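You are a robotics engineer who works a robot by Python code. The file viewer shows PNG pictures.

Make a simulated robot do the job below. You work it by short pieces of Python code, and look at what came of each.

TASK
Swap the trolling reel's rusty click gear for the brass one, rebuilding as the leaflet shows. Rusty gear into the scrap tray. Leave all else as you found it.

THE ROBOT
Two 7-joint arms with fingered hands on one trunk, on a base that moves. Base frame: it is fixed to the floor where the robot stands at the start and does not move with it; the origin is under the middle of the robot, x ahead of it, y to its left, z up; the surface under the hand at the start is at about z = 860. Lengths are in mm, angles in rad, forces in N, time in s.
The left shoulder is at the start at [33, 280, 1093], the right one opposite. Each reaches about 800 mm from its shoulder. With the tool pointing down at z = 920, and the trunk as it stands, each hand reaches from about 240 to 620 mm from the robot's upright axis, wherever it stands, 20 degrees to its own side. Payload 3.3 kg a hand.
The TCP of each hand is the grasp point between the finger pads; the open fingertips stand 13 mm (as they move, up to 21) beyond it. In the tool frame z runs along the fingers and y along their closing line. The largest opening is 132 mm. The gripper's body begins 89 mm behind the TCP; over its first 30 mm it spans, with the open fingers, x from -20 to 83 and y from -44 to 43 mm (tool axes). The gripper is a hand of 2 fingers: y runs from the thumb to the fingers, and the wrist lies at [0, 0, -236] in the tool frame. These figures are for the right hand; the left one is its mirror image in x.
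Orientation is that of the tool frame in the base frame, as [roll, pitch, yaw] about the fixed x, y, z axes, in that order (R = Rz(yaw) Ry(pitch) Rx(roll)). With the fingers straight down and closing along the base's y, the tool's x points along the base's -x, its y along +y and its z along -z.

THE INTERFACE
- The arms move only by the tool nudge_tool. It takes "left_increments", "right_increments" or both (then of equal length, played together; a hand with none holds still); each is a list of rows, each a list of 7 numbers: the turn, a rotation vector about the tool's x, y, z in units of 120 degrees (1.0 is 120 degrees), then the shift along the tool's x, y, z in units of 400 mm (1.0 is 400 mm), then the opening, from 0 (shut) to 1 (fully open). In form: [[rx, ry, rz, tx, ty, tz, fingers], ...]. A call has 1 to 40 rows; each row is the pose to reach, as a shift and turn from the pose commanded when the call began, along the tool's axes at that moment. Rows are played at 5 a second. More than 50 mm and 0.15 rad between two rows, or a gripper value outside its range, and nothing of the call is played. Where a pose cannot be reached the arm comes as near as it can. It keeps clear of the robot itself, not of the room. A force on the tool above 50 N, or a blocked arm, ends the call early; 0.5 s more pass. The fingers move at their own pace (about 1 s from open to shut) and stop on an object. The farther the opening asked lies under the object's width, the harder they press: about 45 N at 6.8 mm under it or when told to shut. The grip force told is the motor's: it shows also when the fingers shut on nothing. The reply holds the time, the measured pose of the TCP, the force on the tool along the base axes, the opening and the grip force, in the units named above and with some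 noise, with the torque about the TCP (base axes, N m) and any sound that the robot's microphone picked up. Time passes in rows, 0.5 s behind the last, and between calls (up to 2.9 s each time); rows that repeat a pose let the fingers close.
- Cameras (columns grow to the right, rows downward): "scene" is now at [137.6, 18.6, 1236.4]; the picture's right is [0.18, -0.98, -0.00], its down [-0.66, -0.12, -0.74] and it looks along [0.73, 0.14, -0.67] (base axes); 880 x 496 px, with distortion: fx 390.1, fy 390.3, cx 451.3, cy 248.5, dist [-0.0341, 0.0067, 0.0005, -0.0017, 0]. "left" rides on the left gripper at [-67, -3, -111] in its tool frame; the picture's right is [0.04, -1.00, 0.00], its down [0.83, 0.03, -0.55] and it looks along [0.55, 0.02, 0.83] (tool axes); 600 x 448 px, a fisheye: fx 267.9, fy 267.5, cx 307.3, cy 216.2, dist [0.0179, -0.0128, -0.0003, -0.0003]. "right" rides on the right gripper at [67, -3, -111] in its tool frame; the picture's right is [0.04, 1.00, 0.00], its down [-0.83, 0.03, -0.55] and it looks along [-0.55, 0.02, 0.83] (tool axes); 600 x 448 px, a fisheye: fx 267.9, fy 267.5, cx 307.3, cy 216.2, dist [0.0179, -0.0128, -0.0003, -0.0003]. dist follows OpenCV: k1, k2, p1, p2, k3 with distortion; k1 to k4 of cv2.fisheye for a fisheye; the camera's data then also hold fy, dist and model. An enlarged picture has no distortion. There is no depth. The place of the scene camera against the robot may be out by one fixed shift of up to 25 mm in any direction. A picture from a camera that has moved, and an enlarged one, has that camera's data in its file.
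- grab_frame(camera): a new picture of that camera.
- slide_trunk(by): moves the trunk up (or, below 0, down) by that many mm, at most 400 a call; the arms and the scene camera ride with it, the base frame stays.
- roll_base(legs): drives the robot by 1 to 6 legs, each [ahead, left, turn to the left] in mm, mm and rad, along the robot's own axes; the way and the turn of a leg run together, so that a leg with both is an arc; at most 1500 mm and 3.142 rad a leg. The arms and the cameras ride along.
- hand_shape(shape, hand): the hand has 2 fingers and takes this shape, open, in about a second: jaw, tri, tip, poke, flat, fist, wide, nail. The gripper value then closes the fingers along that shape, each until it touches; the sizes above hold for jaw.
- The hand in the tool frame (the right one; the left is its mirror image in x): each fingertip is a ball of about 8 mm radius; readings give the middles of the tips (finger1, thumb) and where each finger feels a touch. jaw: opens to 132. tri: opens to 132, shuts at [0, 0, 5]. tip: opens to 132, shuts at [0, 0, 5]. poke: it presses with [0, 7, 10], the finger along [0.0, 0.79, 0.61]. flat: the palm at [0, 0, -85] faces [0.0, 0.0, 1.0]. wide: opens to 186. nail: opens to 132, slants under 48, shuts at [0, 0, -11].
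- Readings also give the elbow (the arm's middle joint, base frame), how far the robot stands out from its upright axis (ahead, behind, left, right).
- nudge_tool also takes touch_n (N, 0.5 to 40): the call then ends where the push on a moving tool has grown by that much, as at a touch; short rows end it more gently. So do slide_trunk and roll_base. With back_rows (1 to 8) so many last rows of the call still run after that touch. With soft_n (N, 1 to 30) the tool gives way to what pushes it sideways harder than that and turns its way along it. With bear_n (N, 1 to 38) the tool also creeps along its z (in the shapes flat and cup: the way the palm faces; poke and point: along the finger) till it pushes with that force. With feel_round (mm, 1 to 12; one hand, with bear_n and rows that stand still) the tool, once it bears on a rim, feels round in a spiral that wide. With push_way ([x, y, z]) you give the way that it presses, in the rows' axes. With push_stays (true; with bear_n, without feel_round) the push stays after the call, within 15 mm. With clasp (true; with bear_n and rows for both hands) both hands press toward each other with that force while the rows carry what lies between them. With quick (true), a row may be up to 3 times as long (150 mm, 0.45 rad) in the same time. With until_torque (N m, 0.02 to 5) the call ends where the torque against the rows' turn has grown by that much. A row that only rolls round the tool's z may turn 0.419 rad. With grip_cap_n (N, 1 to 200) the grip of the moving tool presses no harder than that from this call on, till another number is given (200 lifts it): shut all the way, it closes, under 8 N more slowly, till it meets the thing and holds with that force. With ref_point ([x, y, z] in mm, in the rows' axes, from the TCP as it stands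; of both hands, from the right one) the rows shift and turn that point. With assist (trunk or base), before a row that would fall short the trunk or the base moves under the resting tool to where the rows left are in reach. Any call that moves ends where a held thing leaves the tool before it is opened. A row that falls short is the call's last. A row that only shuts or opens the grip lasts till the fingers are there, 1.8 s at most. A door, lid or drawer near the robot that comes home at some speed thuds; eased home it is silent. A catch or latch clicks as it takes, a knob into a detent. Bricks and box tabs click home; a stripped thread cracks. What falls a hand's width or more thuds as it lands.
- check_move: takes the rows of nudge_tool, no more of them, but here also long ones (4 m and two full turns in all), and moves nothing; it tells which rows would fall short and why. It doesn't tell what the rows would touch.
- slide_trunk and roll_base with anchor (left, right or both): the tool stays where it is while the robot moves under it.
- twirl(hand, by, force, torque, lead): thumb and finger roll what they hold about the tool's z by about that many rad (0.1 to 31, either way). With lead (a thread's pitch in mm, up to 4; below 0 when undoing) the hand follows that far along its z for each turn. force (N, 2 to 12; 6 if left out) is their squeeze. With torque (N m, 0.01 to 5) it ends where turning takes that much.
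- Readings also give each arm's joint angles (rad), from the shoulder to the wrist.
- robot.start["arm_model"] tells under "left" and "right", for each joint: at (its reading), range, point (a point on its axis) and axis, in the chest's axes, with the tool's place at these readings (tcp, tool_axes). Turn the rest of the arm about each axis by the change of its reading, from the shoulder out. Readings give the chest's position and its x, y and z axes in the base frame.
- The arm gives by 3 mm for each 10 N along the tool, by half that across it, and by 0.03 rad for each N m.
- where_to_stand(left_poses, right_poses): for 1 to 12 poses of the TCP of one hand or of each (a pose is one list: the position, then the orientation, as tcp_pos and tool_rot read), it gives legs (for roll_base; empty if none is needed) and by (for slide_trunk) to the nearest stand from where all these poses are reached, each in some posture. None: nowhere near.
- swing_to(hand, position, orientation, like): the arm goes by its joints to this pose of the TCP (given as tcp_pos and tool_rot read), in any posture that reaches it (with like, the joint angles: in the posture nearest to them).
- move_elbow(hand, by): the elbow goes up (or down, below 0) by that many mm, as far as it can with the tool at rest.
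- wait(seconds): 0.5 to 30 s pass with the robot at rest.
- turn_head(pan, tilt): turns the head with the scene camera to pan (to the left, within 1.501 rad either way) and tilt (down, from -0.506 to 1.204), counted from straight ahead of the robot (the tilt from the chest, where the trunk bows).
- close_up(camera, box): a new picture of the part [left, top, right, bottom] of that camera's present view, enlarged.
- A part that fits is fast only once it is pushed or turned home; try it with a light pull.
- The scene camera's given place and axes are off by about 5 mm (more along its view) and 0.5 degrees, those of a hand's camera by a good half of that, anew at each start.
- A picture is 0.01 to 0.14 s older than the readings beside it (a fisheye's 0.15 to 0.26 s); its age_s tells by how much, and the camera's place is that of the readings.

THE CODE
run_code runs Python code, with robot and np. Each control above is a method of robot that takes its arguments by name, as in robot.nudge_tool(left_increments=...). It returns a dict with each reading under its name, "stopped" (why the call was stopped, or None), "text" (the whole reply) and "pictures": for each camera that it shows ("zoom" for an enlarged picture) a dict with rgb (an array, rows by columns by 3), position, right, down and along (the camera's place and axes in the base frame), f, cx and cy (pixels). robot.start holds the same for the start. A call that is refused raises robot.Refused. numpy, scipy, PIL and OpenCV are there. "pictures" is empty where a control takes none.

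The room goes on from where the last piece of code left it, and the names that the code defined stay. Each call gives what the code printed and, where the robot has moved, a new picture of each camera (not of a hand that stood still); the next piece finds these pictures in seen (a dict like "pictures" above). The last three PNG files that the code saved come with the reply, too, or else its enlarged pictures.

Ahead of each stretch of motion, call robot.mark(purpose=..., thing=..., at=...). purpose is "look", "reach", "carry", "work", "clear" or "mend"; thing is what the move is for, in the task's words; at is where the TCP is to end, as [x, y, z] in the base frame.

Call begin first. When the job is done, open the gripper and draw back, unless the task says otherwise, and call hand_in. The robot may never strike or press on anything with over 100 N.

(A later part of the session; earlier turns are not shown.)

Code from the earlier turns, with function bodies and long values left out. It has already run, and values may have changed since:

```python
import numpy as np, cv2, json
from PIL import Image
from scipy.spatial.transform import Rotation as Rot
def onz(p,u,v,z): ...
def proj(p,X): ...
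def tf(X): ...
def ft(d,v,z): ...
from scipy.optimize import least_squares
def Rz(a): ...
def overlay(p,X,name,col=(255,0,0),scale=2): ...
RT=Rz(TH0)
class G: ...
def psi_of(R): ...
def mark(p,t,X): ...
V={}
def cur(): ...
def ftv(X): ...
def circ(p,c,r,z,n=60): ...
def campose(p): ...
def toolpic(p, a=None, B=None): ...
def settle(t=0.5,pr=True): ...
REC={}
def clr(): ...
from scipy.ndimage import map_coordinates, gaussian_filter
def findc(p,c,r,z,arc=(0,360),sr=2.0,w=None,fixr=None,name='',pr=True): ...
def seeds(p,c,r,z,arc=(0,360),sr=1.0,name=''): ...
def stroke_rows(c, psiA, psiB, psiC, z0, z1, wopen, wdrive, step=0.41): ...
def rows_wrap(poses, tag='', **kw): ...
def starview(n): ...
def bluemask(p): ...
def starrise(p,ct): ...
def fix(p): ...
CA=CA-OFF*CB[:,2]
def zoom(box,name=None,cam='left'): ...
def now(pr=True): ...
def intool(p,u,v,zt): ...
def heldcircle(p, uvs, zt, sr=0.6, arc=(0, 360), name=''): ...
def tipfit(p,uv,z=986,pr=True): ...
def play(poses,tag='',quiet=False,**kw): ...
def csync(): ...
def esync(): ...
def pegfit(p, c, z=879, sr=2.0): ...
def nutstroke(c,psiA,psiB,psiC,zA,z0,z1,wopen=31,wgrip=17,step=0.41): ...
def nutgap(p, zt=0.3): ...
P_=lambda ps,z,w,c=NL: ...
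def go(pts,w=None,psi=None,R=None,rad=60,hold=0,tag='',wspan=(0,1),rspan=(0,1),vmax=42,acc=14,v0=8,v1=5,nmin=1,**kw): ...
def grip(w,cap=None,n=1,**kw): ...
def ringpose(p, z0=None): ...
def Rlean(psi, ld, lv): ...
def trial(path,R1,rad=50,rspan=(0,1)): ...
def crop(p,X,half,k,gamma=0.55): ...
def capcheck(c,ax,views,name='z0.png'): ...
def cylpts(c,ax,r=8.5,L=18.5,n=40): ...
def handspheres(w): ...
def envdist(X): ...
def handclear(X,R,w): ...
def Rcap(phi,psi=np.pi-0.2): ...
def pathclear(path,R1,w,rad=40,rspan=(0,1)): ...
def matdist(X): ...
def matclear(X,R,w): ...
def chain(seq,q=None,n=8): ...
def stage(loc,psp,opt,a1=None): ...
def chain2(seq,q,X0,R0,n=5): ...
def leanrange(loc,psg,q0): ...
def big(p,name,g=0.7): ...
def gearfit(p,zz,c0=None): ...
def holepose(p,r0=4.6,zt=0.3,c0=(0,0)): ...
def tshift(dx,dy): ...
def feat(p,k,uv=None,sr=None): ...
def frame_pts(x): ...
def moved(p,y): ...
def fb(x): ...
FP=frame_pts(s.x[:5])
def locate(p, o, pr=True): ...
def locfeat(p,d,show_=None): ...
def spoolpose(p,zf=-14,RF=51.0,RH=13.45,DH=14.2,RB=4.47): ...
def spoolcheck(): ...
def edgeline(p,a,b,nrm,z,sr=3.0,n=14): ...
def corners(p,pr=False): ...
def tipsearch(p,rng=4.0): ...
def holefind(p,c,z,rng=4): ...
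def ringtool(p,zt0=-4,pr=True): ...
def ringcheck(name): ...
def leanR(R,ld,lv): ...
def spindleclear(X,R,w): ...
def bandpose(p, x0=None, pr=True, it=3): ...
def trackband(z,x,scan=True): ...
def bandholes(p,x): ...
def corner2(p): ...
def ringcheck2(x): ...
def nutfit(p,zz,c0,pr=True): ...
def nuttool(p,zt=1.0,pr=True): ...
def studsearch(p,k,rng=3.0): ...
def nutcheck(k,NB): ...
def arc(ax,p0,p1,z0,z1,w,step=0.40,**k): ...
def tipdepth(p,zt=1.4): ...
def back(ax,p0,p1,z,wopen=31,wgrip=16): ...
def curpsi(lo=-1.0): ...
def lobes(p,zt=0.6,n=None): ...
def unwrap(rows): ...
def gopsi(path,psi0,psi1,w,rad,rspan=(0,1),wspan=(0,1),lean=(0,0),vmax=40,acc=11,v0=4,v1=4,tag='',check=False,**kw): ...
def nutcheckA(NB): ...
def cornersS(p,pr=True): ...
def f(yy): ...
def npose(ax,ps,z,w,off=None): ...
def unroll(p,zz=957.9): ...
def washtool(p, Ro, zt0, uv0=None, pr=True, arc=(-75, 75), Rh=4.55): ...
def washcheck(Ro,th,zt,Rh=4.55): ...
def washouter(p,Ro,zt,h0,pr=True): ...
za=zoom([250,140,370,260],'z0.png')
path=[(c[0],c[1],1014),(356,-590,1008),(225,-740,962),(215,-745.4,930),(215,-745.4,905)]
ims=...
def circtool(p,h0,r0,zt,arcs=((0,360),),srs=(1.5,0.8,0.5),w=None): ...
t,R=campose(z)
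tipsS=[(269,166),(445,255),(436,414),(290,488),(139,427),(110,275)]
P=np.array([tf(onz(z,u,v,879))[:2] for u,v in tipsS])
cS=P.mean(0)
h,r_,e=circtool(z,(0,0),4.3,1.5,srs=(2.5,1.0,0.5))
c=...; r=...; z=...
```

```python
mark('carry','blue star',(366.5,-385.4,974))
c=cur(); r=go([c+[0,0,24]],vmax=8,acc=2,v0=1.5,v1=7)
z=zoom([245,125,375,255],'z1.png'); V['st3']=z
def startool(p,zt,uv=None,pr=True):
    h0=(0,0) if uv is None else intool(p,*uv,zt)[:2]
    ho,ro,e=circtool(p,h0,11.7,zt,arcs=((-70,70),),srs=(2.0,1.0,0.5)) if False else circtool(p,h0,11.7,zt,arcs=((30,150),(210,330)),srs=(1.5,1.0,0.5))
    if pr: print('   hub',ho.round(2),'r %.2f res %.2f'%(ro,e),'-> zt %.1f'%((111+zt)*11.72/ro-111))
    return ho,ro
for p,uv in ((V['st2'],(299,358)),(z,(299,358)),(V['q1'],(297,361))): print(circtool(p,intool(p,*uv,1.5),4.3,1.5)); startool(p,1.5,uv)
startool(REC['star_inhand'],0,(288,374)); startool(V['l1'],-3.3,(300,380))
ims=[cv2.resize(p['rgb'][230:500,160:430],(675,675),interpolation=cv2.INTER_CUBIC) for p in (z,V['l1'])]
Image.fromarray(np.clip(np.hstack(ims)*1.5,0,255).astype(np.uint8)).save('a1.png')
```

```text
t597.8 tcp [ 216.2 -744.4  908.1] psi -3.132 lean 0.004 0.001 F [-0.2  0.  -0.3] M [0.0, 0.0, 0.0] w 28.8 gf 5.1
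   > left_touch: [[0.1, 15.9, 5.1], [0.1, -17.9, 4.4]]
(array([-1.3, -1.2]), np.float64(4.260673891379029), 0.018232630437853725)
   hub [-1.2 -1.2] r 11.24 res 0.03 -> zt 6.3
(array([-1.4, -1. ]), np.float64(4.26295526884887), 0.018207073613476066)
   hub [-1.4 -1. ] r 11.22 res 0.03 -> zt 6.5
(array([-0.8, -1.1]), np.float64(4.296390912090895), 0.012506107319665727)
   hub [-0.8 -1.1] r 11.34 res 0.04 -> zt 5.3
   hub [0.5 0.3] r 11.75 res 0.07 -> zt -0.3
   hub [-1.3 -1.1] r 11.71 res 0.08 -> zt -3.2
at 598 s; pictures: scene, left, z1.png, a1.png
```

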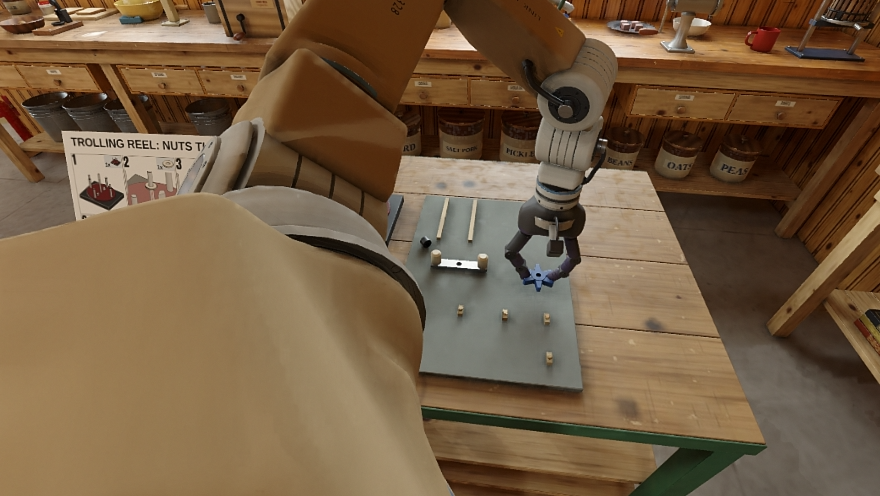

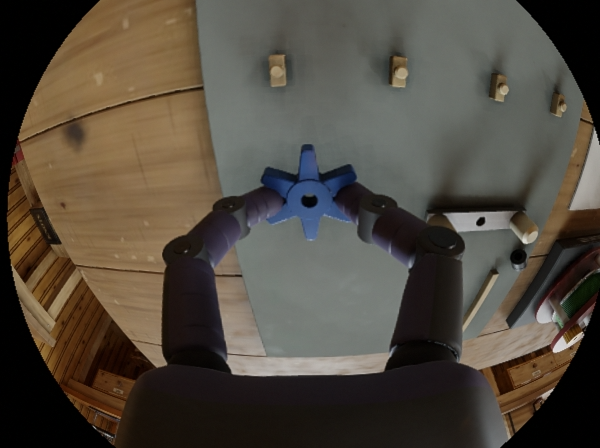

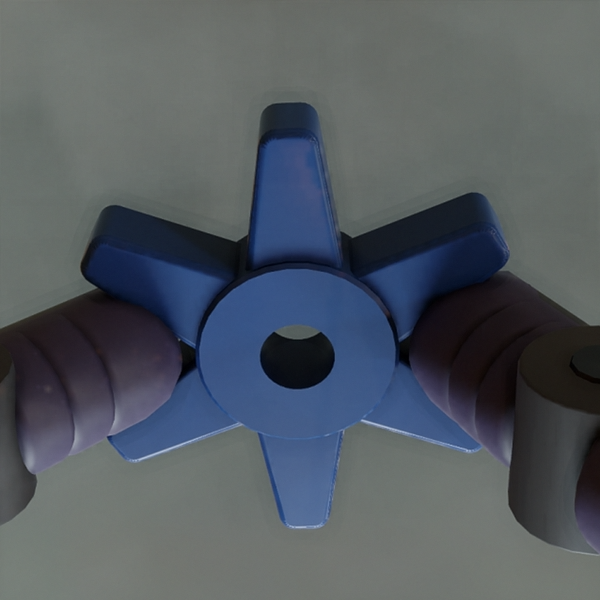

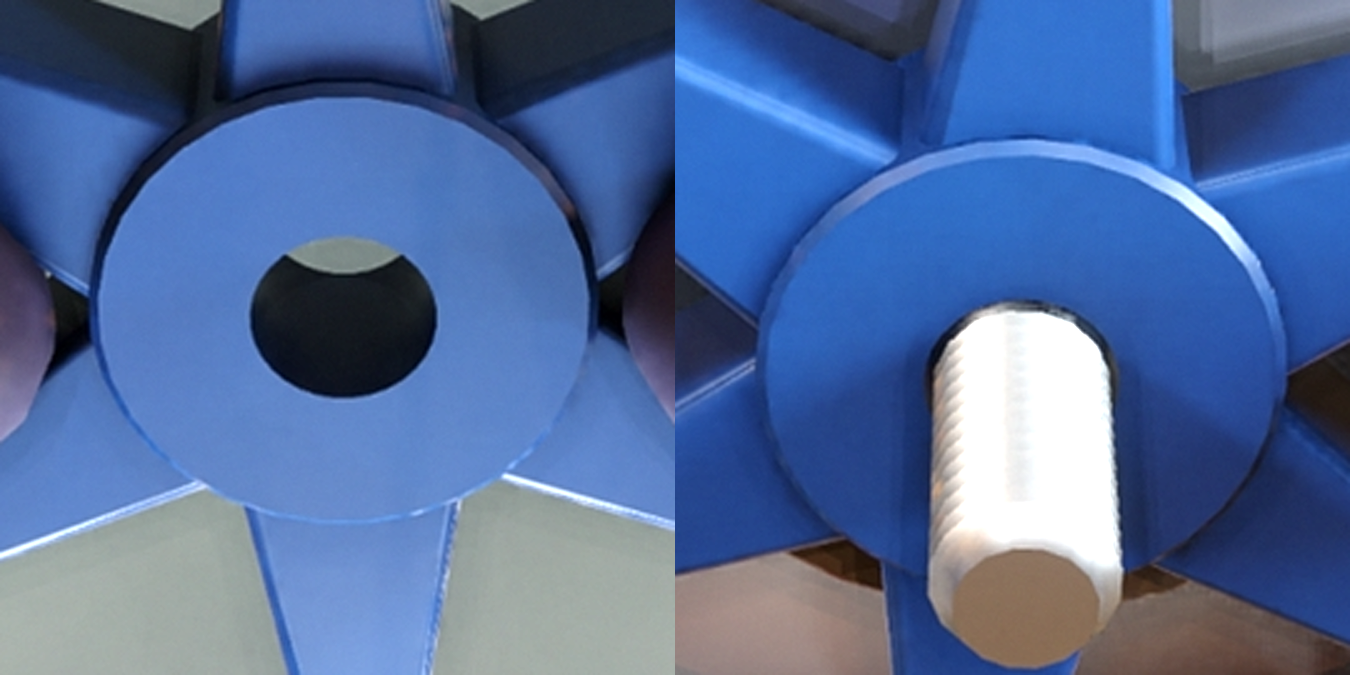

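```python
def starbore(p,zt=1.3,H=12.9,pr=True):
    h,r_,e=circtool(p,intool(p,299,358,zt)[:2],4.26,zt,arcs=((-110,110),),srs=(2.0,1.0,0.5))
    q=toolpic(p); im=gaussian_filter(p['rgb'].astype(float).mean(2),0.7); ts=np.radians(np.arange(-28,29,4)); rs=np.linspace(r_-1.0,r_+1.0,41)
    L=np.stack([h[0]+rs[None]*np.cos(ts)[:,None],h[1]+rs[None]*np.sin(ts)[:,None],np.full((len(ts),41),zt+H)],-1); uv=proj(q,L.reshape(-1,3)); v=map_coordinates(im,[uv[:,1],uv[:,0]],order=1).reshape(len(ts),41)
    P=L[np.arange(len(ts)),np.gradient(v,axis=1).argmin(1)][:,:2]; s=least_squares(lambda y:np.linalg.norm(P-y,axis=1)-r_,h,loss='cauchy',f_scale=0.1)
    if pr: print('   bore top',h.round(2).tolist(),'r %.2f'%r_,'bottom',s.x.round(2).tolist())
    return h,np.array([*s.x,zt+H])
starbore(z)
PN=4.68; c=cur(); path=[(c[0],c[1],955),(345,-620,1012),(368,-480,1020),(368,-385.4,1020),(368,-385.4,1007)]
gopsi(path,np.pi+0.016,PN,None,[30,60,50,10],rspan=(0.3,0.92),check=True)
r=gopsi(path,np.pi+0.016,PN,None,[30,60,50,10],rspan=(0.3,0.92),lean=(-0.005,0),v0=6,v1=3,acc=8,vmax=34); clr(); settle()
z=zoom([245,125,375,255],'z1.png'); V['st4']=z; hs,SB=starbore(z)
zw=zoom([200,55,420,275],'z2.png'); ua,ra,sa=studsearch(zw,'A',4); ub,rb,sb=studsearch(zw,'B',4); print(ua,ra,sa,ub,rb,sb)
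```

```text
bore top [-1.52, -1.05] r 4.27 bottom [-0.87, -1.18]
18 {'sheet': (108.0, [368.0, -386.0, 1014.0]), 'foot': (155.0, [368.0, -385.0, 1007.0]), 'plate': (113.5, [368.0, -385.0, 1007.0]), 'red': (103.5, [368.0, -385.0, 1007.0]), 'pillar': (14.1, [368.0, -385.0, 1007.0]), 'fin': (119.1, [368.0, -385.0, 1007.0])}
every row is in reach
 t601.9 tcp [ 369.  -385.4 1008.1] psi -1.609 lean -0.001 0.001 F [-0.4  0.8  0.1] M [0.01, -0.03, -0.01] w 29.1 gf 5.0
   > left_touch: [[-0.4, 16.2, 4.2], [0.1, -18.5, 5.0]]
   leaflet clearance upper/fore/wrist/hand [220, 203, 200, 157] elbow [ 153. -390. 1338.] q [0.443, 2.065, -1.045, 1.143, -1.232, 0.635, 1.991]
 t602.4 tcp [ 369.2 -385.4 1008.1] psi -1.611 lean 0.002 0.001 F [ 0.1 -0.1 -0.6] M [0.04, 0.02, -0.01] w 28.4 gf 4.2
   > left_touch: [[-0.4, 16.0, 3.4], [0.3, -19.1, 5.2]]
   cam-tcp [ 367.5 -383.7 1006.3] psi -1.6105 lean -0.0009 0.0006 cmd [ 368.  -385.4 1007. ]
   bore top [-1.3, -1.26] r 4.28 bottom [-0.64, -1.03]
[277.3  90.4] 1.9646902535723352 63.59422805255828 [298.  497.9] 2.442653666674617 6.852770617545514
at 602 s; pictures: scene, left, z1.png, z2.png
```

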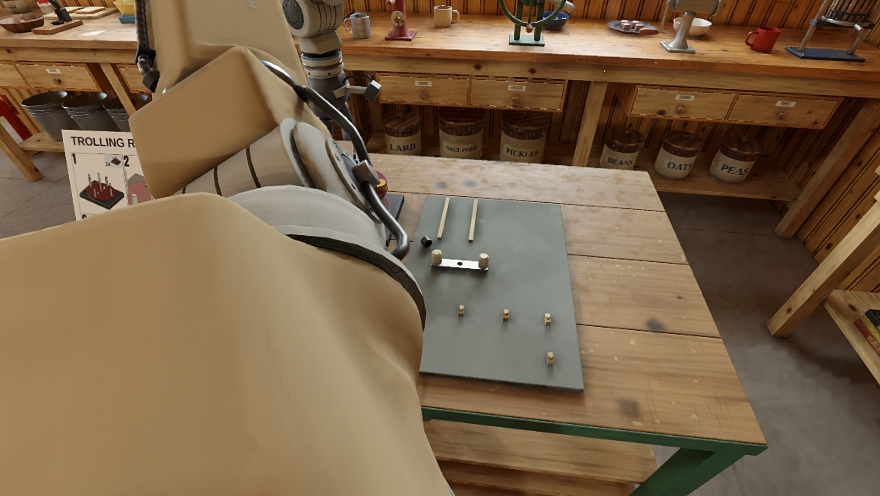

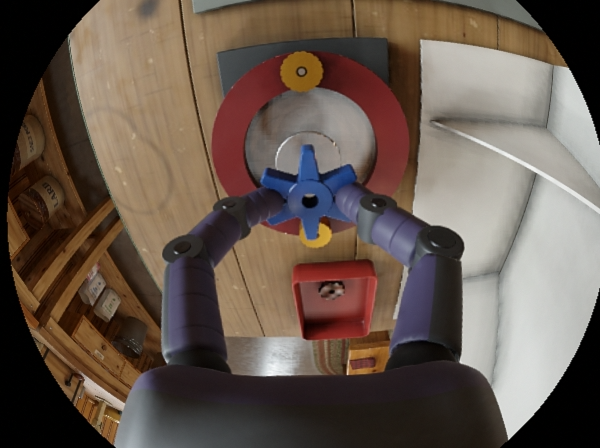

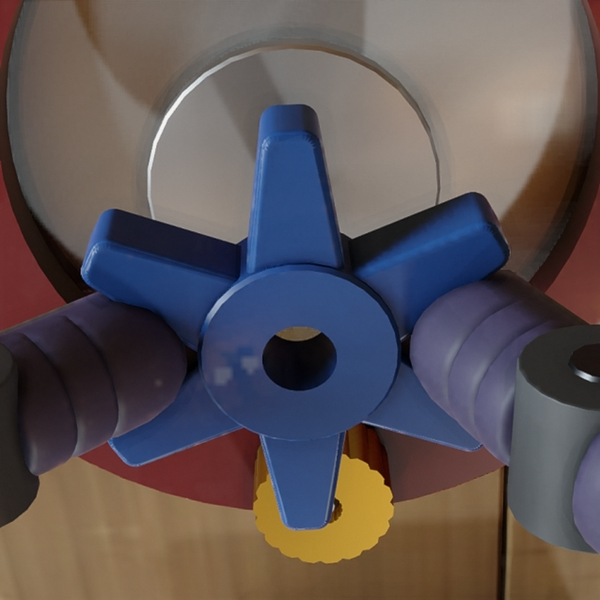

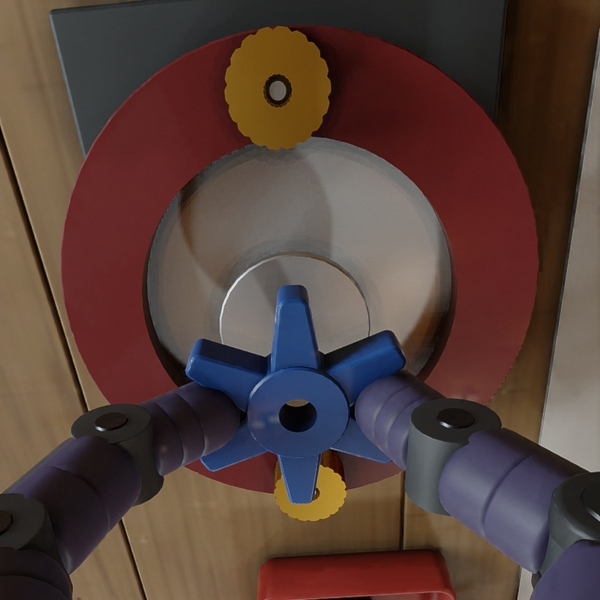

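```python
FP['NB']=FP['B']+[0,0,0.7]
def starcheck(SBt):
    zw=zoom([200,55,420,275],'z2.png'); ua,ra,sa=studsearch(zw,'A',4); o={'A':ua}; T,R,q=locate(zw,o,False)
    c,r_,U=findc(q,FP['NB'][:2],12.2,957.9,sr=1.5,arc=(-10,190),w=(-1,0,1),pr=False); print('   far nut',c.round(2),round(r_,2),'stud score',round(sa)); o['NB']=proj(q,ft(c[0],c[1],957.9))[0]
    T,R,q=locate(zw,o); B=T+RT.T@R@SBt; print('bore bottom',B.round(2),'err',(FP['S']-B).round(2),'lean',(RT.T@R[:,2]).round(4)*1000); return FP['S']-B,q,zw
SBt=np.array([-1.1,-1.15,13.6]); e,q,zw=starcheck(SBt)
c=cur()+[e[0],e[1],e[2]+1.3]
r=go([c],nmin=4,vmax=3,v0=2,v1=1,acc=1.5); settle()
z=zoom([280,170,340,230]); z3=zoom([245,125,375,255]); starbore(z3); e,q,zw=starcheck(SBt)
y=np.r_[RT.T@(q['position']-z['position']),RT.T@Rot.from_matrix(campose(q)[1]@campose(z)[1].T).as_rotvec()]
zb=dict(moved(z,y)); zb['rgb']=np.clip((z['rgb']/255.)**0.6*280,0,255).astype(np.uint8)
overlay(zb,np.vstack([circ(z,FP['S'][:2],2.87,986,24),circ(z,FP['S'][:2],4,984.9,24)]),'z1.png',(0,255,0),1)
```

```text
far nut [ 366.5 -326.3] 12.21 stud score 72
   located tcp [367.97, -383.34, 1006.51] shift [0.439, 0.295, 0.167, 0.0, -0.0, 0.0] res [-0.2  0.   0.2  0. ]
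bore bottom [ 366.8 -384.4  992.9] err [-0.3 -1.  -6.9] lean [   -0.8     0.7 -1000. ]
 t603.7 tcp [ 367.9 -385.6 1001.5] psi -1.611 lean 0.002 0.001 F [-0.1  0.5 -0.2] M [0.03, -0.01, -0.01] w 28.8 gf 3.3
   > left_touch: [[-0.3, 16.0, 5.5], [0.0, -18.6, 4.3]]
 t604.2 tcp [ 367.9 -385.7 1001.6] psi -1.611 lean 0.002 0.001 F [-0.   0.6 -0.2] M [-0.01, -0.01, -0.03] w 28.8 gf 3.6
   > left_touch: [[-0.4, 16.9, 5.3], [0.3, -18.8, 4.9]]
   cam-tcp [ 369.1 -384.5 1000.8] psi -1.6119 lean -0.0019 0.0009 cmd [ 367.7 -386.4 1001.4]
   bore top [-1.45, -1.44] r 4.26 bottom [-0.76, -1.25]
   far nut [ 366.6 -326.4] 12.23 stud score 67
   located tcp [368.37, -384.13, 1001.15] shift [-0.637, 0.327, 0.299, 0.0, 0.0, 0.001] res [-0.2  0.   0.4  0. ]
bore bottom [ 367.1 -385.2  987.6] err [-0.7 -0.2 -1.6] lean [   -2.     1. -1000.]
at 604 s; pictures: scene, left, z2.png, z1.png
```

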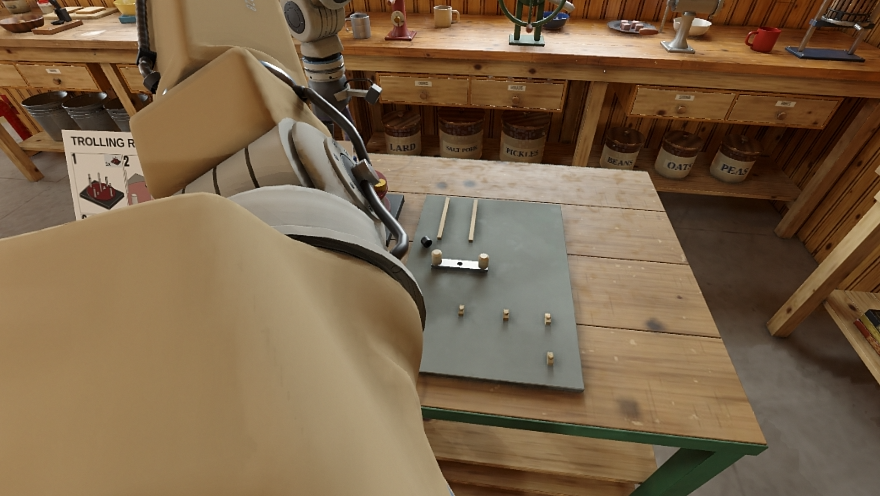

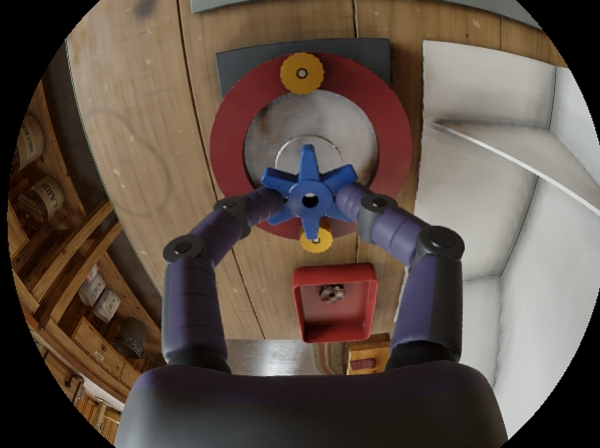

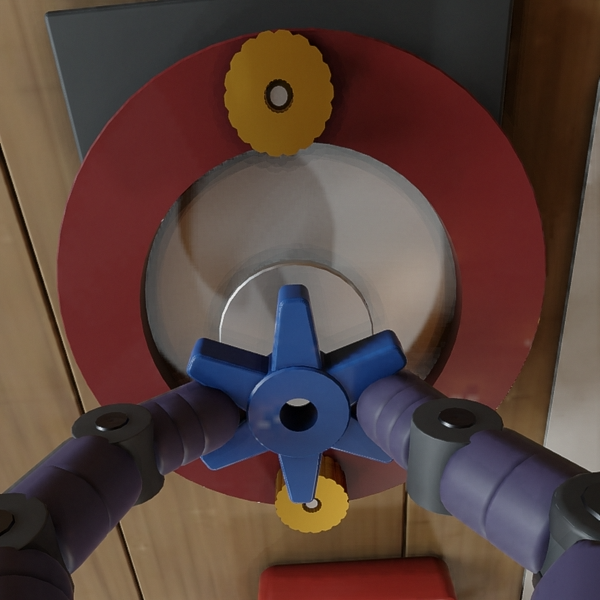

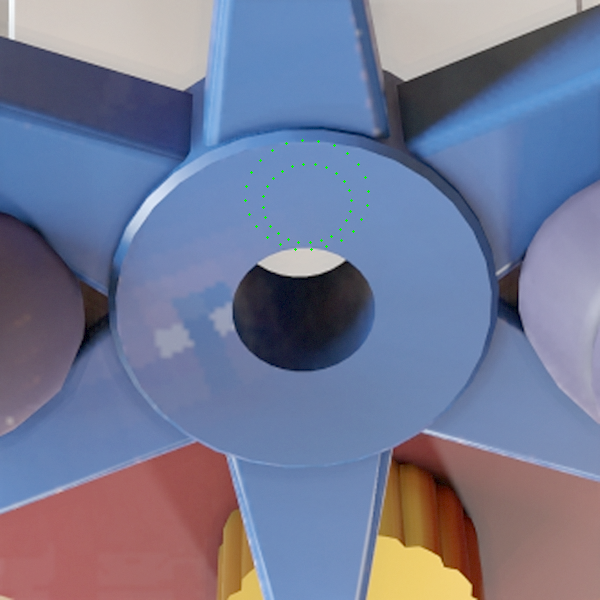

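```python
c=cur()+[-0.55,-0.1,0]
r=play([(ft(*(c-[0,0,d])),G.cmd[1],G.g) for d in (0.4,1.2,2.0,2.9,4,5.5,7.5,10,13,16,19,21.5,23.5,25,26.2,27.3,28.3)],'down',touch_n=2); settle()
z=zoom([245,125,375,255],'z1.png'); V['st5']=z; e,q,zw=starcheck(SBt)
```

```text
down t608.2 tcp [ 367.8 -385.3  975.8] psi -1.611 lean 0.002 0.001 F [-0.3 -1.  -0.7] M [0.04, 0.03, 0.01] w 28.3 gf 4.9
   > left_touch: [[-0.6, 16.0, 4.7], [1.1, -18.7, 4.3]]
   > stopped in row 17 (left hand): the force on the tool changed by as much as was asked; the commanded pose now lies on the row's line, as far along as the tool got
 t608.7 tcp [ 368.  -385.4  975.8] psi -1.611 lean 0.002 0.001 F [-0.1 -0.4 -0.2] M [-0.01, -0.05, -0.02] w 29.2 gf 4.6
   > left_touch: [[0.1, 17.4, 4.8], [0.9, -18.8, 5.1]]
   cam-tcp [ 367.6 -384.5  974.8] psi -1.6104 lean -0.0011 -0.0002 cmd [ 367.8 -385.3  975.8]
   far nut [ 366.4 -326.7] 12.14 stud score 80
   located tcp [367.57, -384.66, 975.3] shift [-0.042, -0.127, 0.518, 0.0, 0.0, 0.0] res [-0.  -0.   0.1  0.1]
bore bottom [ 366.4 -385.7  961.7] err [ 0.1  0.3 24.3] lean [   -1.1    -0.1 -1000. ]
at 609 s; pictures: scene, left, z1.png, z2.png
```

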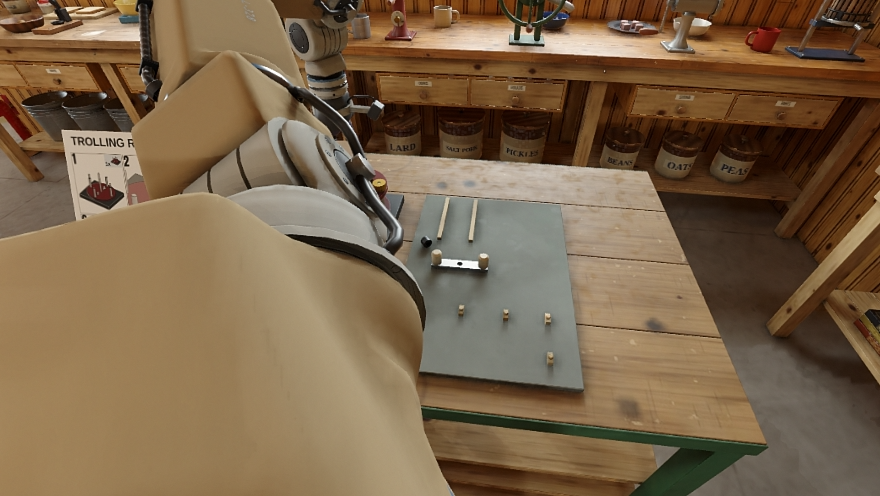

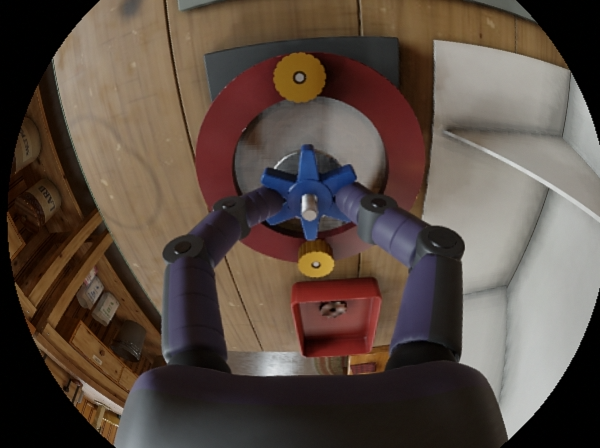

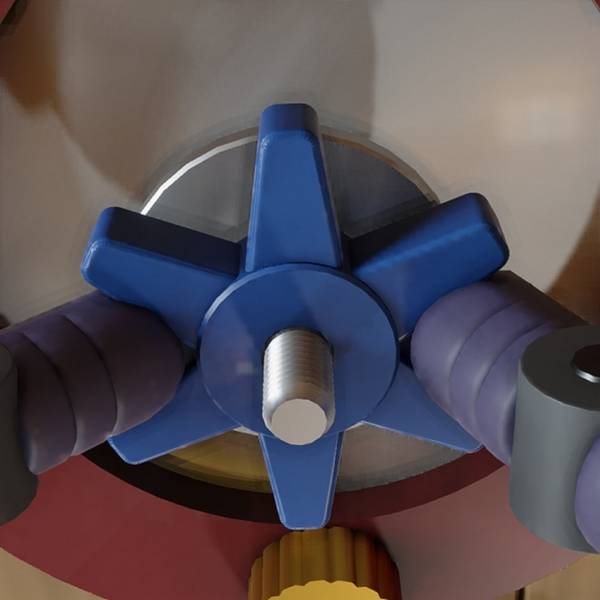

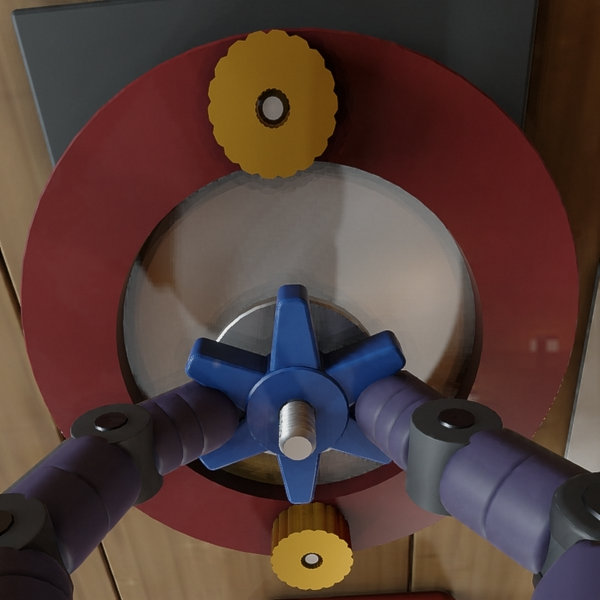

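```python
mark('work','blue star',(366.5,-385.4,966))
def starheight(p,z0,pr=True):
    # height of the star's hub top below the spindle's tip, from the on-axis condition
    uv,r_,sc=tipsearch(p); zw=zoom([200,55,420,275]); t,R=campose(p)
    best=None; zt=t[2]-986; ht=intool(p,*uv,zt)[:2]
    h,rr,e=circtool(p,intool(p,*proj(p,t+R@np.array([ht[0],ht[1],t[2]-z0]))[0],t[2]-z0)[:2],11.5,t[2]-z0,arcs=((30,150),(210,330)),srs=(1.5,1.0,0.5))
    k=(ht[0]-CA[0])/(h[0]-CA[0]); zh=CA[2]+(t[2]-z0-CA[2])*k
    if pr: print('   hub top z %.2f'%(986-(zh-zt)),'tip in tool',ht.round(2).tolist(),'hub r %.2f'%(rr*k),'score',round(sc))
    return 986-(zh-zt),ht
starheight(z,973.7); starheight(V['l1'],968.3)
OFFN=(-1.1,-1.3); LEAN=[-0.004,0]; c=cur(); o=RT.T@G.cmd[1]@np.array([*OFFN,0]); AXS=c[:2]+o[:2]+[-0.1,-0.1]; ZS=c[2]-0.9; PE=PN-np.radians(300)
r=play([npose(AXS,PN-0.1,ZS,28)]+arc(AXS,PN-0.1,PE,ZS,ZS-1.4,28),'screw',until_torque=0.18); ZS-=1.4
settle(); z=zoom([245,125,375,255],'z1.png'); zh,ht=starheight(z,972.3)
```

```text
hub top z 972.66 tip in tool [-0.9, -1.1] hub r 11.43 score 57
   hub top z 968.30 tip in tool [-1.27, -1.2] hub r 11.71 score 43
screw t612.0 tcp [ 366.8 -385.5  973.7] psi -0.572 lean 0.000 0.000 F [3.5 0.7 0.5] M [0.06, -0.08, 0.05] w 28.8 gf 4.9
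   > left_touch: [[1.3, 17.7, 4.6], [3.5, -18.0, 3.6]]
 t612.5 tcp [ 366.8 -385.5  973.7] psi -0.572 lean 0.000 0.000 F [3.4 0.4 1.2] M [0.03, -0.05, 0.02] w 28.8 gf 4.3
   > left_touch: [[0.8, 17.8, 5.6], [2.5, -18.7, 4.2]]
   cam-tcp [ 366.2 -385.1  972.7] psi -0.5704 lean -0.0006 -0.0004 cmd [ 366.2 -384.8  973.5]
   hub top z 970.89 tip in tool [-1.57, 0.56] hub r 11.59 score 44
at 612 s; pictures: scene, left, z1.png
```

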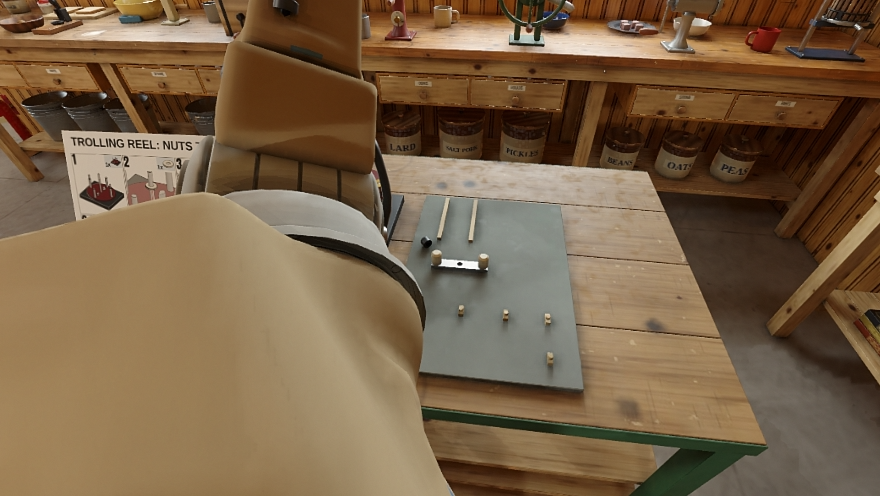

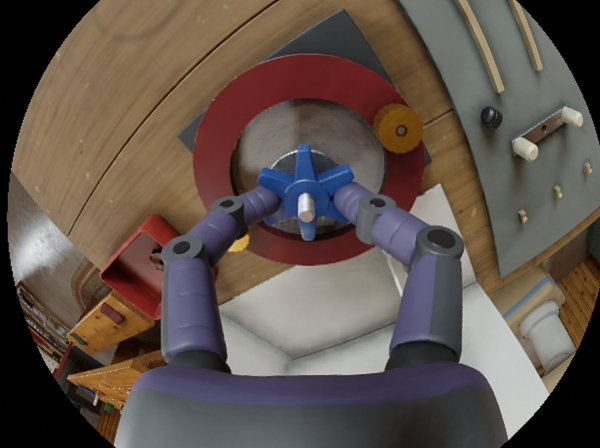

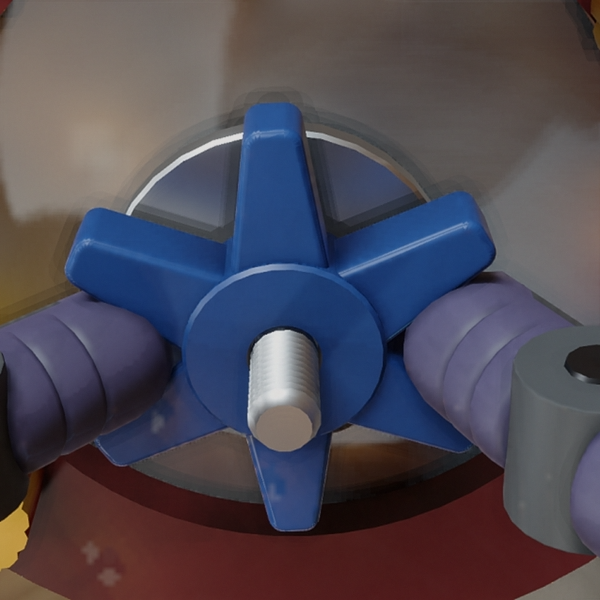

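```python
OFFN=(0,0); AXS=AXS+[0.6,0.2]
def starback(psiA,zA,zB,psiB=4.70,wopen=64,wd=42):
    out=[npose(AXS,psiA,zA,48),npose(AXS,psiA+0.05,zA,wopen)]
    out+=arc(AXS,psiA+0.05,psiB,zA,zB,wopen,step=0.41)+[npose(AXS,psiB,zB,wopen),npose(AXS,psiB,zB,wd)]
    return out
def starphase(p,zz):
    im=p['rgb'].astype(float); b=gaussian_filter(im[...,2]-im[...,0],0.8); t=np.radians(np.arange(0,360,2)); uv0,_,_=tipsearch(p); c=tf(onz(p,*uv0,986))
    uv=proj(p,ftv(np.c_[c[0]+22*np.cos(t),c[1]+22*np.sin(t),np.full(len(t),zz)])); v=np.clip(map_coordinates(b,[uv[:,1],uv[:,0]],order=1,mode='nearest')-35,0,25)
    ph=np.angle((v*np.exp(6j*t)).sum())/6; print('   arms at %.3f rad (mod 1.047) from D'%ph); return ph
starphase(z,967.5)
ZA=ZS+0.3
for k,(z0,z1) in enumerate(((969.0,967.6),(967.4,966.2))):
    r=play(starback(PE if k==0 else -0.66,ZA,z0),'back',grip_cap_n=20)
    r=play([npose(AXS,4.6,z0,42)]+arc(AXS,4.6,-0.66,z0,z1,42),'screw',until_torque=0.2); ZA=z1
    z=zoom([245,125,375,255],'z%d.png'%k); zh,ht=starheight(z,969.6-1.4*k); starphase(z,zh-3.2)
    if r['stopped']: break
```

```text
arms at 0.471 rad (mod 1.047) from D
back t617.5 tcp [ 366.6 -386.4  968.1] psi -1.589 lean 0.002 0.001 F [ 0.1 -0.2  0. ] M [-0.01, 0.01, 0.04] w 42.7 gf 0.0
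screw t621.0 tcp [ 367.2 -384.8  966.8] psi -0.665 lean -0.004 -0.000 F [-0.5  0.9  0.4] M [0.0, 0.02, 0.04] w 42.1 gf 0.1
   > left_touch: [[-5.6, 24.7, 5.1], [6.2, -24.8, 4.9]]
   hub top z 969.62 tip in tool [0.02, 1.06] hub r 11.73 score 44
   arms at -0.510 rad (mod 1.047) from D
back t626.0 tcp [ 366.7 -386.   968.2] psi -1.591 lean 0.001 0.001 F [ 0. -0.  0.] M [0.02, -0.0, 0.01] w 42.1 gf 0.1
screw t629.5 tcp [ 365.9 -386.7  966.3] psi -0.668 lean -0.003 -0.000 F [ 0.3  1.  -0.1] M [-0.0, -0.02, 0.02] w 43.9 gf 0.1
   > left_touch: [[-5.2, 26.0, 4.2], -]
   hub top z 968.70 tip in tool [-0.67, 0.63] hub r 11.65 score 49
   arms at -0.480 rad (mod 1.047) from D
at 629 s; pictures: scene, left, z0.png, z1.png
```

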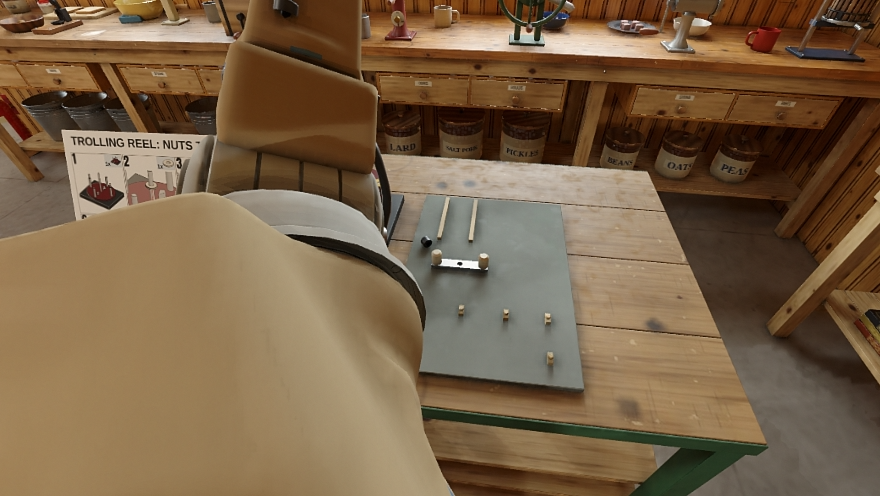

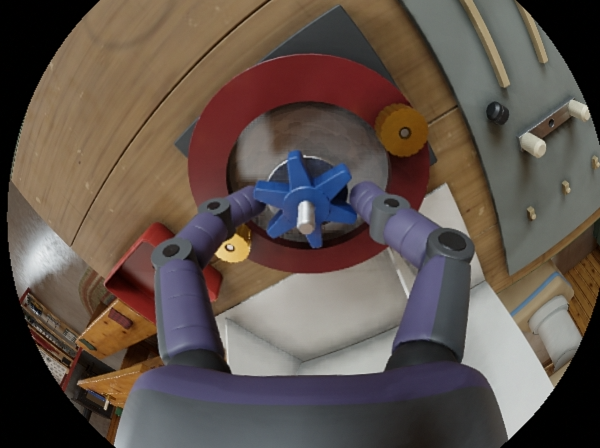

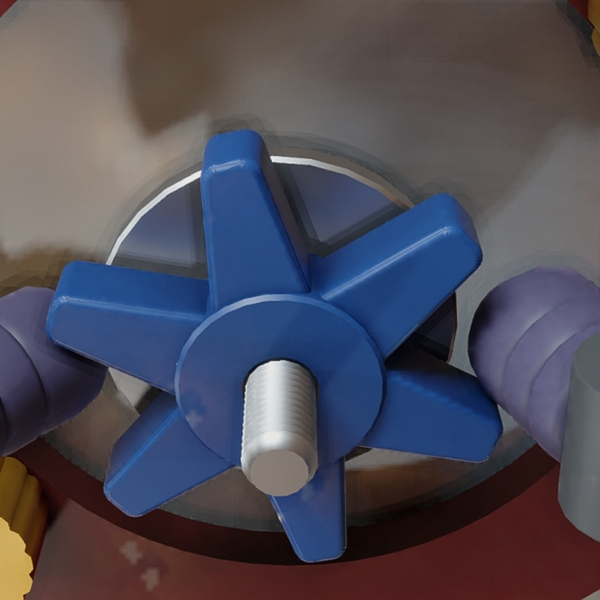

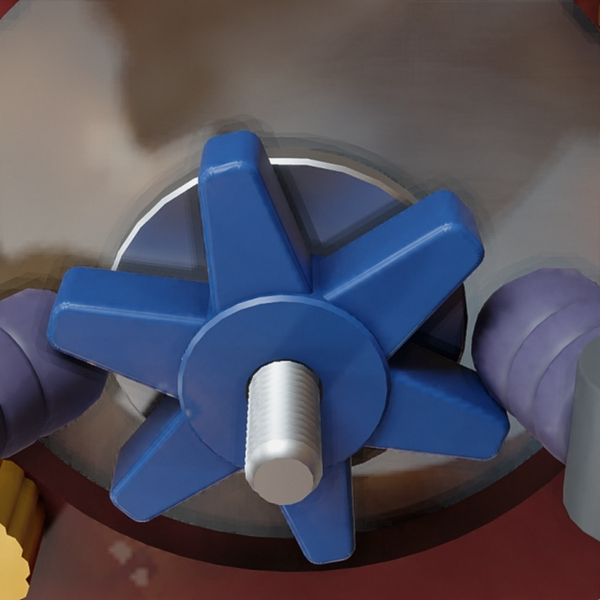

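```python
r=play(starback(-0.66,ZA,966.8,wd=40),'back')
r=play([npose(AXS,4.6,966.8,40)]+arc(AXS,4.6,-0.66,966.8,966.4,40,step=0.25),'screw',until_torque=0.2)
settle(); z=zoom([245,125,375,255],'z1.png'); zh,ht=starheight(z,968.0); ph0=starphase(z,zh-3.2)
```

```text
back t634.8 tcp [ 368.1 -387.6  966. ] psi -1.589 lean -0.002 -0.002 F [0.1 0.3 0.1] M [0.03, -0.0, -0.03] w 40.2 gf 0.2
screw t639.2 tcp [ 366.1 -386.4  964.5] psi 0.402 lean -0.009 -0.001 F [-0.4  0.7  0.2] M [0.01, -0.02, 0.0] w 41.7 gf 0.1
   > stopped in row 20 (left hand): the torque grew by the amount asked; the commanded pose is now the measured one
 t639.8 tcp [ 366.4 -386.   964.9] psi 0.399 lean -0.007 0.002 F [-0.1 -0.2  0.1] M [-0.01, 0.02, -0.01] w 41.6 gf 0.2
   cam-tcp [ 365.8 -385.7  966.1] psi 0.3972 lean -0.0091 -0.0003 cmd [ 366.1 -386.4  964.5]
   hub top z 967.90 tip in tool [-1.26, 0.8] hub r 11.73 score 37
   arms at -0.473 rad (mod 1.047) from D
at 640 s; pictures: scene, left, z1.png
```

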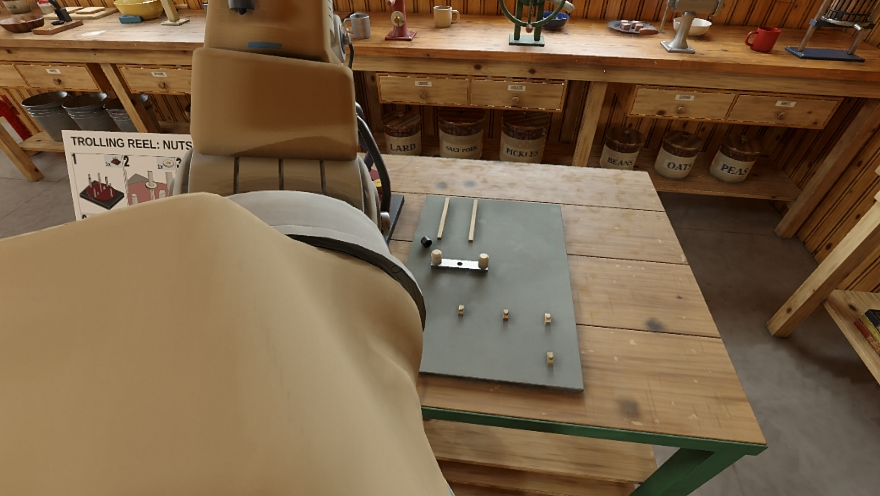

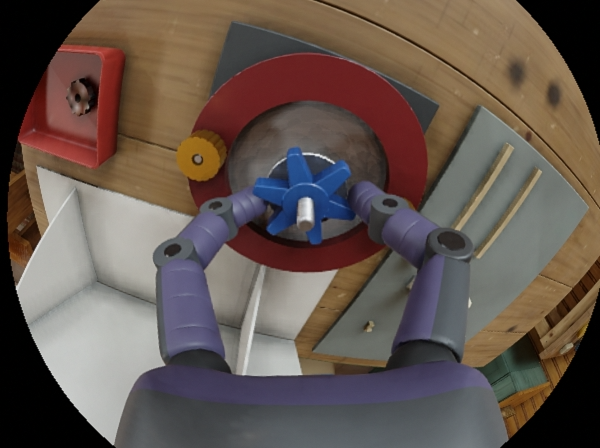

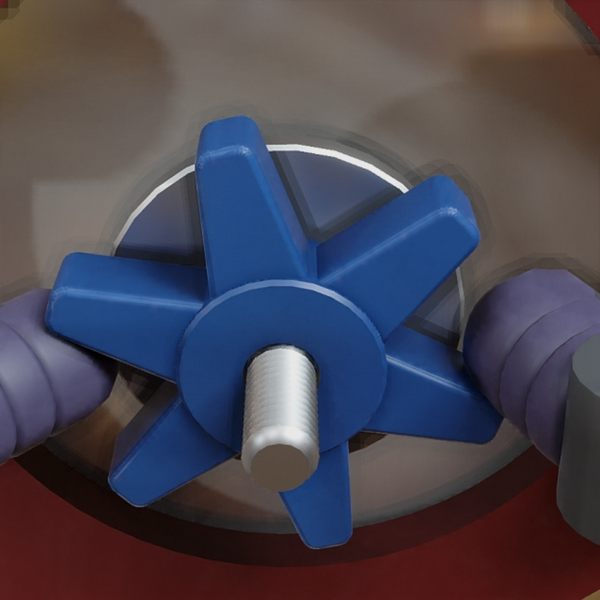

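```python
R0=G.cmd[1]; c=cur()+[0,0,0.8]
r=play([(ft(*c),Rz(-a)@R0,G.g) for a in (0.02,0.05,0.08,0.11,0.14,0.17,0.20,0.20,0.20)],'snug',until_torque=0.32)
z=zoom([245,125,375,255],'z1.png'); zh,ht=starheight(z,968.0); ph1=starphase(z,zh-3.2)
```

```text
snug t641.3 tcp [ 366.6 -385.5  967.4] psi 0.340 lean -0.010 0.009 F [-0.  -1.6  3.7] M [0.15, 0.12, 2.61] w 33.8 gf 9.7
   > stopped in row 6 (left hand): the torque grew by the amount asked; the commanded pose is now the measured one
   hub top z 967.68 tip in tool [-0.68, 0.1] hub r 11.80 score 39
   arms at -0.494 rad (mod 1.047) from D
at 642 s; pictures: scene, left, z1.png
```

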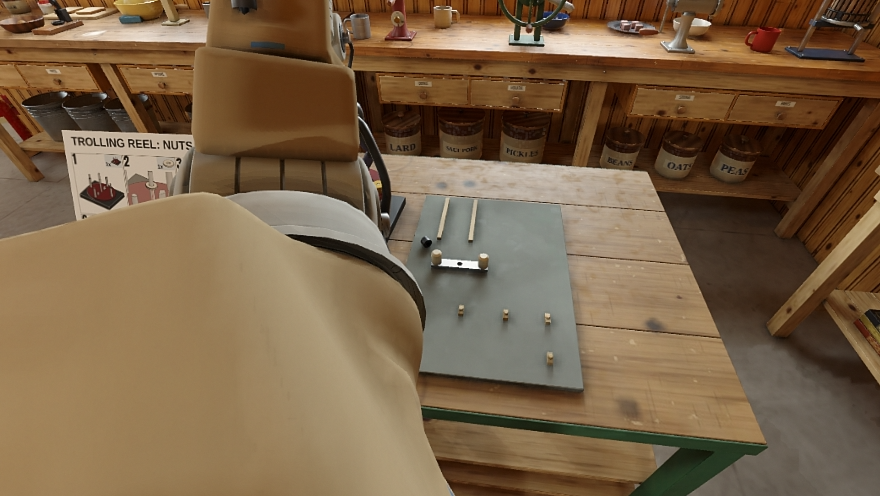

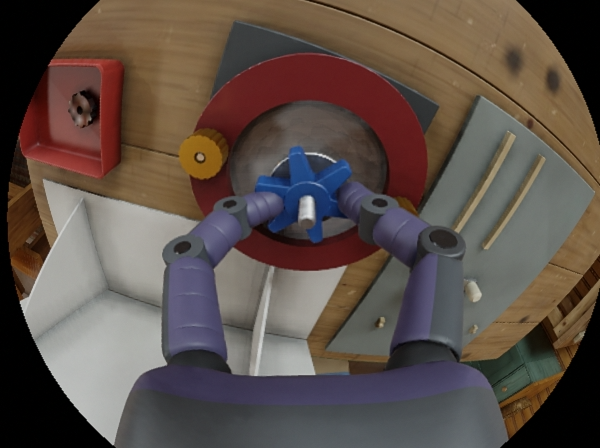

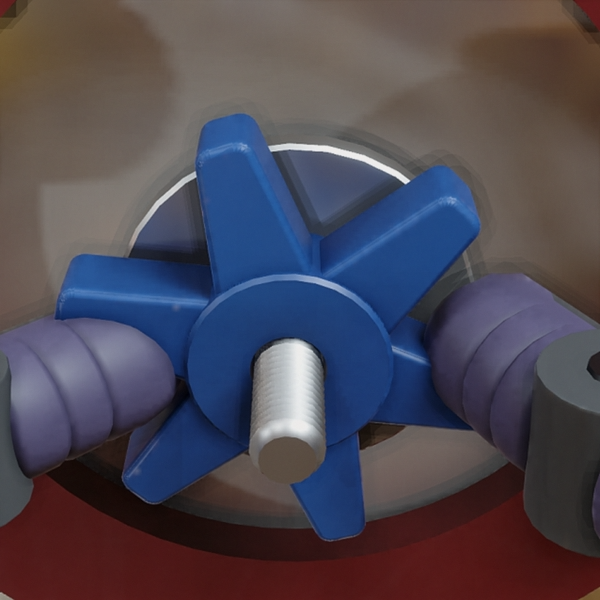

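```python
print(G.st['text'])
mark('clear','blue star',(366.5,-385.4,1010))
R0=G.cmd[1]; c=cur()
r=play([(ft(*c),Rz(0.09)@R0,42/132),(ft(*c),Rz(0.17)@R0,48/132),(ft(*c),Rz(0.19)@R0,54/132)],'ease'); settle()
z=zoom([245,125,375,255],'z1.png'); zh,ht=starheight(z,968.0); ph2=starphase(z,zh-3.2); print(G.st['left_fingertips'])
```

```text
clock: 641.3
left_tcp_pos: [740.8, -85.2, 967.4]
left_tool_rot: [3.13, -0.007, -3.053]
left_wrist_force: [-0.4, -1.5, 3.7]
left_moment: [0.18, 0.08, 2.61]
left_gripper_width: 33.8
left_finger_force: 9.7
left_shape: jaw
left_fingertips: [[-0.2, 19.4, 3.7], [-0.1, -23.5, 3.9]]
left_joint angles: [-0.236, 2.204, -1.429, 1.377, 0.192, 0.805, -1.456]
left_elbow: [528.3, -115.4, 1371.5]
right_tcp_pos: [-113.2, -549.8, 1228.5]
right_tool_rot: [-3.14, -0.001, 1.766]
right_wrist_force: [-0.4, -0.5, -1.1]
right_moment: [-0.06, -0.04, 0.02]
right_gripper_width: 132.0
right_finger_force: 0.1
right_shape: jaw
right_fingertips: [[-0.1, 73.8, 4.5], [0.5, -74.0, 5.0]]
right_joint angles: [2.683, 0.119, -2.215, 1.403, -1.471, 1.124, 0.958]
right_elbow: [-259.9, -382.0, 1477.2]
left joints allow a turn about the tool's z of: [2.269, -5.411]
trunk travel left (down, up): [-508.0, 253.0]
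robot x, y, heading: [-9.6, -157.0, -1.38]
stands out: [415.0, 296.0, 838.0, 360.0]
chest position: [-3.1, -162.2, 1225.2]
chest axes: [[0.1932, -0.981, -0.0202], [0.9811, 0.1933, -0.0021], [0.006, -0.0194, 0.9998]]
head pan, tilt: [1.25, 0.75]
stopped in row 6 (left hand): the torque grew by the amount asked; the commanded pose is now the measured one
ease t643.1 tcp [ 366.  -385.7  967.4] psi 0.480 lean -0.009 -0.001 F [ 0.1  0.9 -0.7] M [0.02, 0.01, 0.02] w 53.2 gf 0.1
 t643.6 tcp [ 365.9 -385.6  967.4] psi 0.480 lean -0.009 -0.001 F [-0.2  0.4  0.2] M [0.01, -0.01, 0.0] w 53.3 gf 0.0
   cam-tcp [ 365.  -387.2  966.4] psi 0.4777 lean -0.0100 -0.0005 cmd [ 366.6 -385.5  967.4]
   hub top z 967.81 tip in tool [-2.35, 1.02] hub r 11.74 score 40
   arms at -0.523 rad (mod 1.047) from D
[[-0.1, 35.1, 4.8], [0.2, -36.5, 4.8]]
at 644 s; pictures: scene, left, z1.png
```

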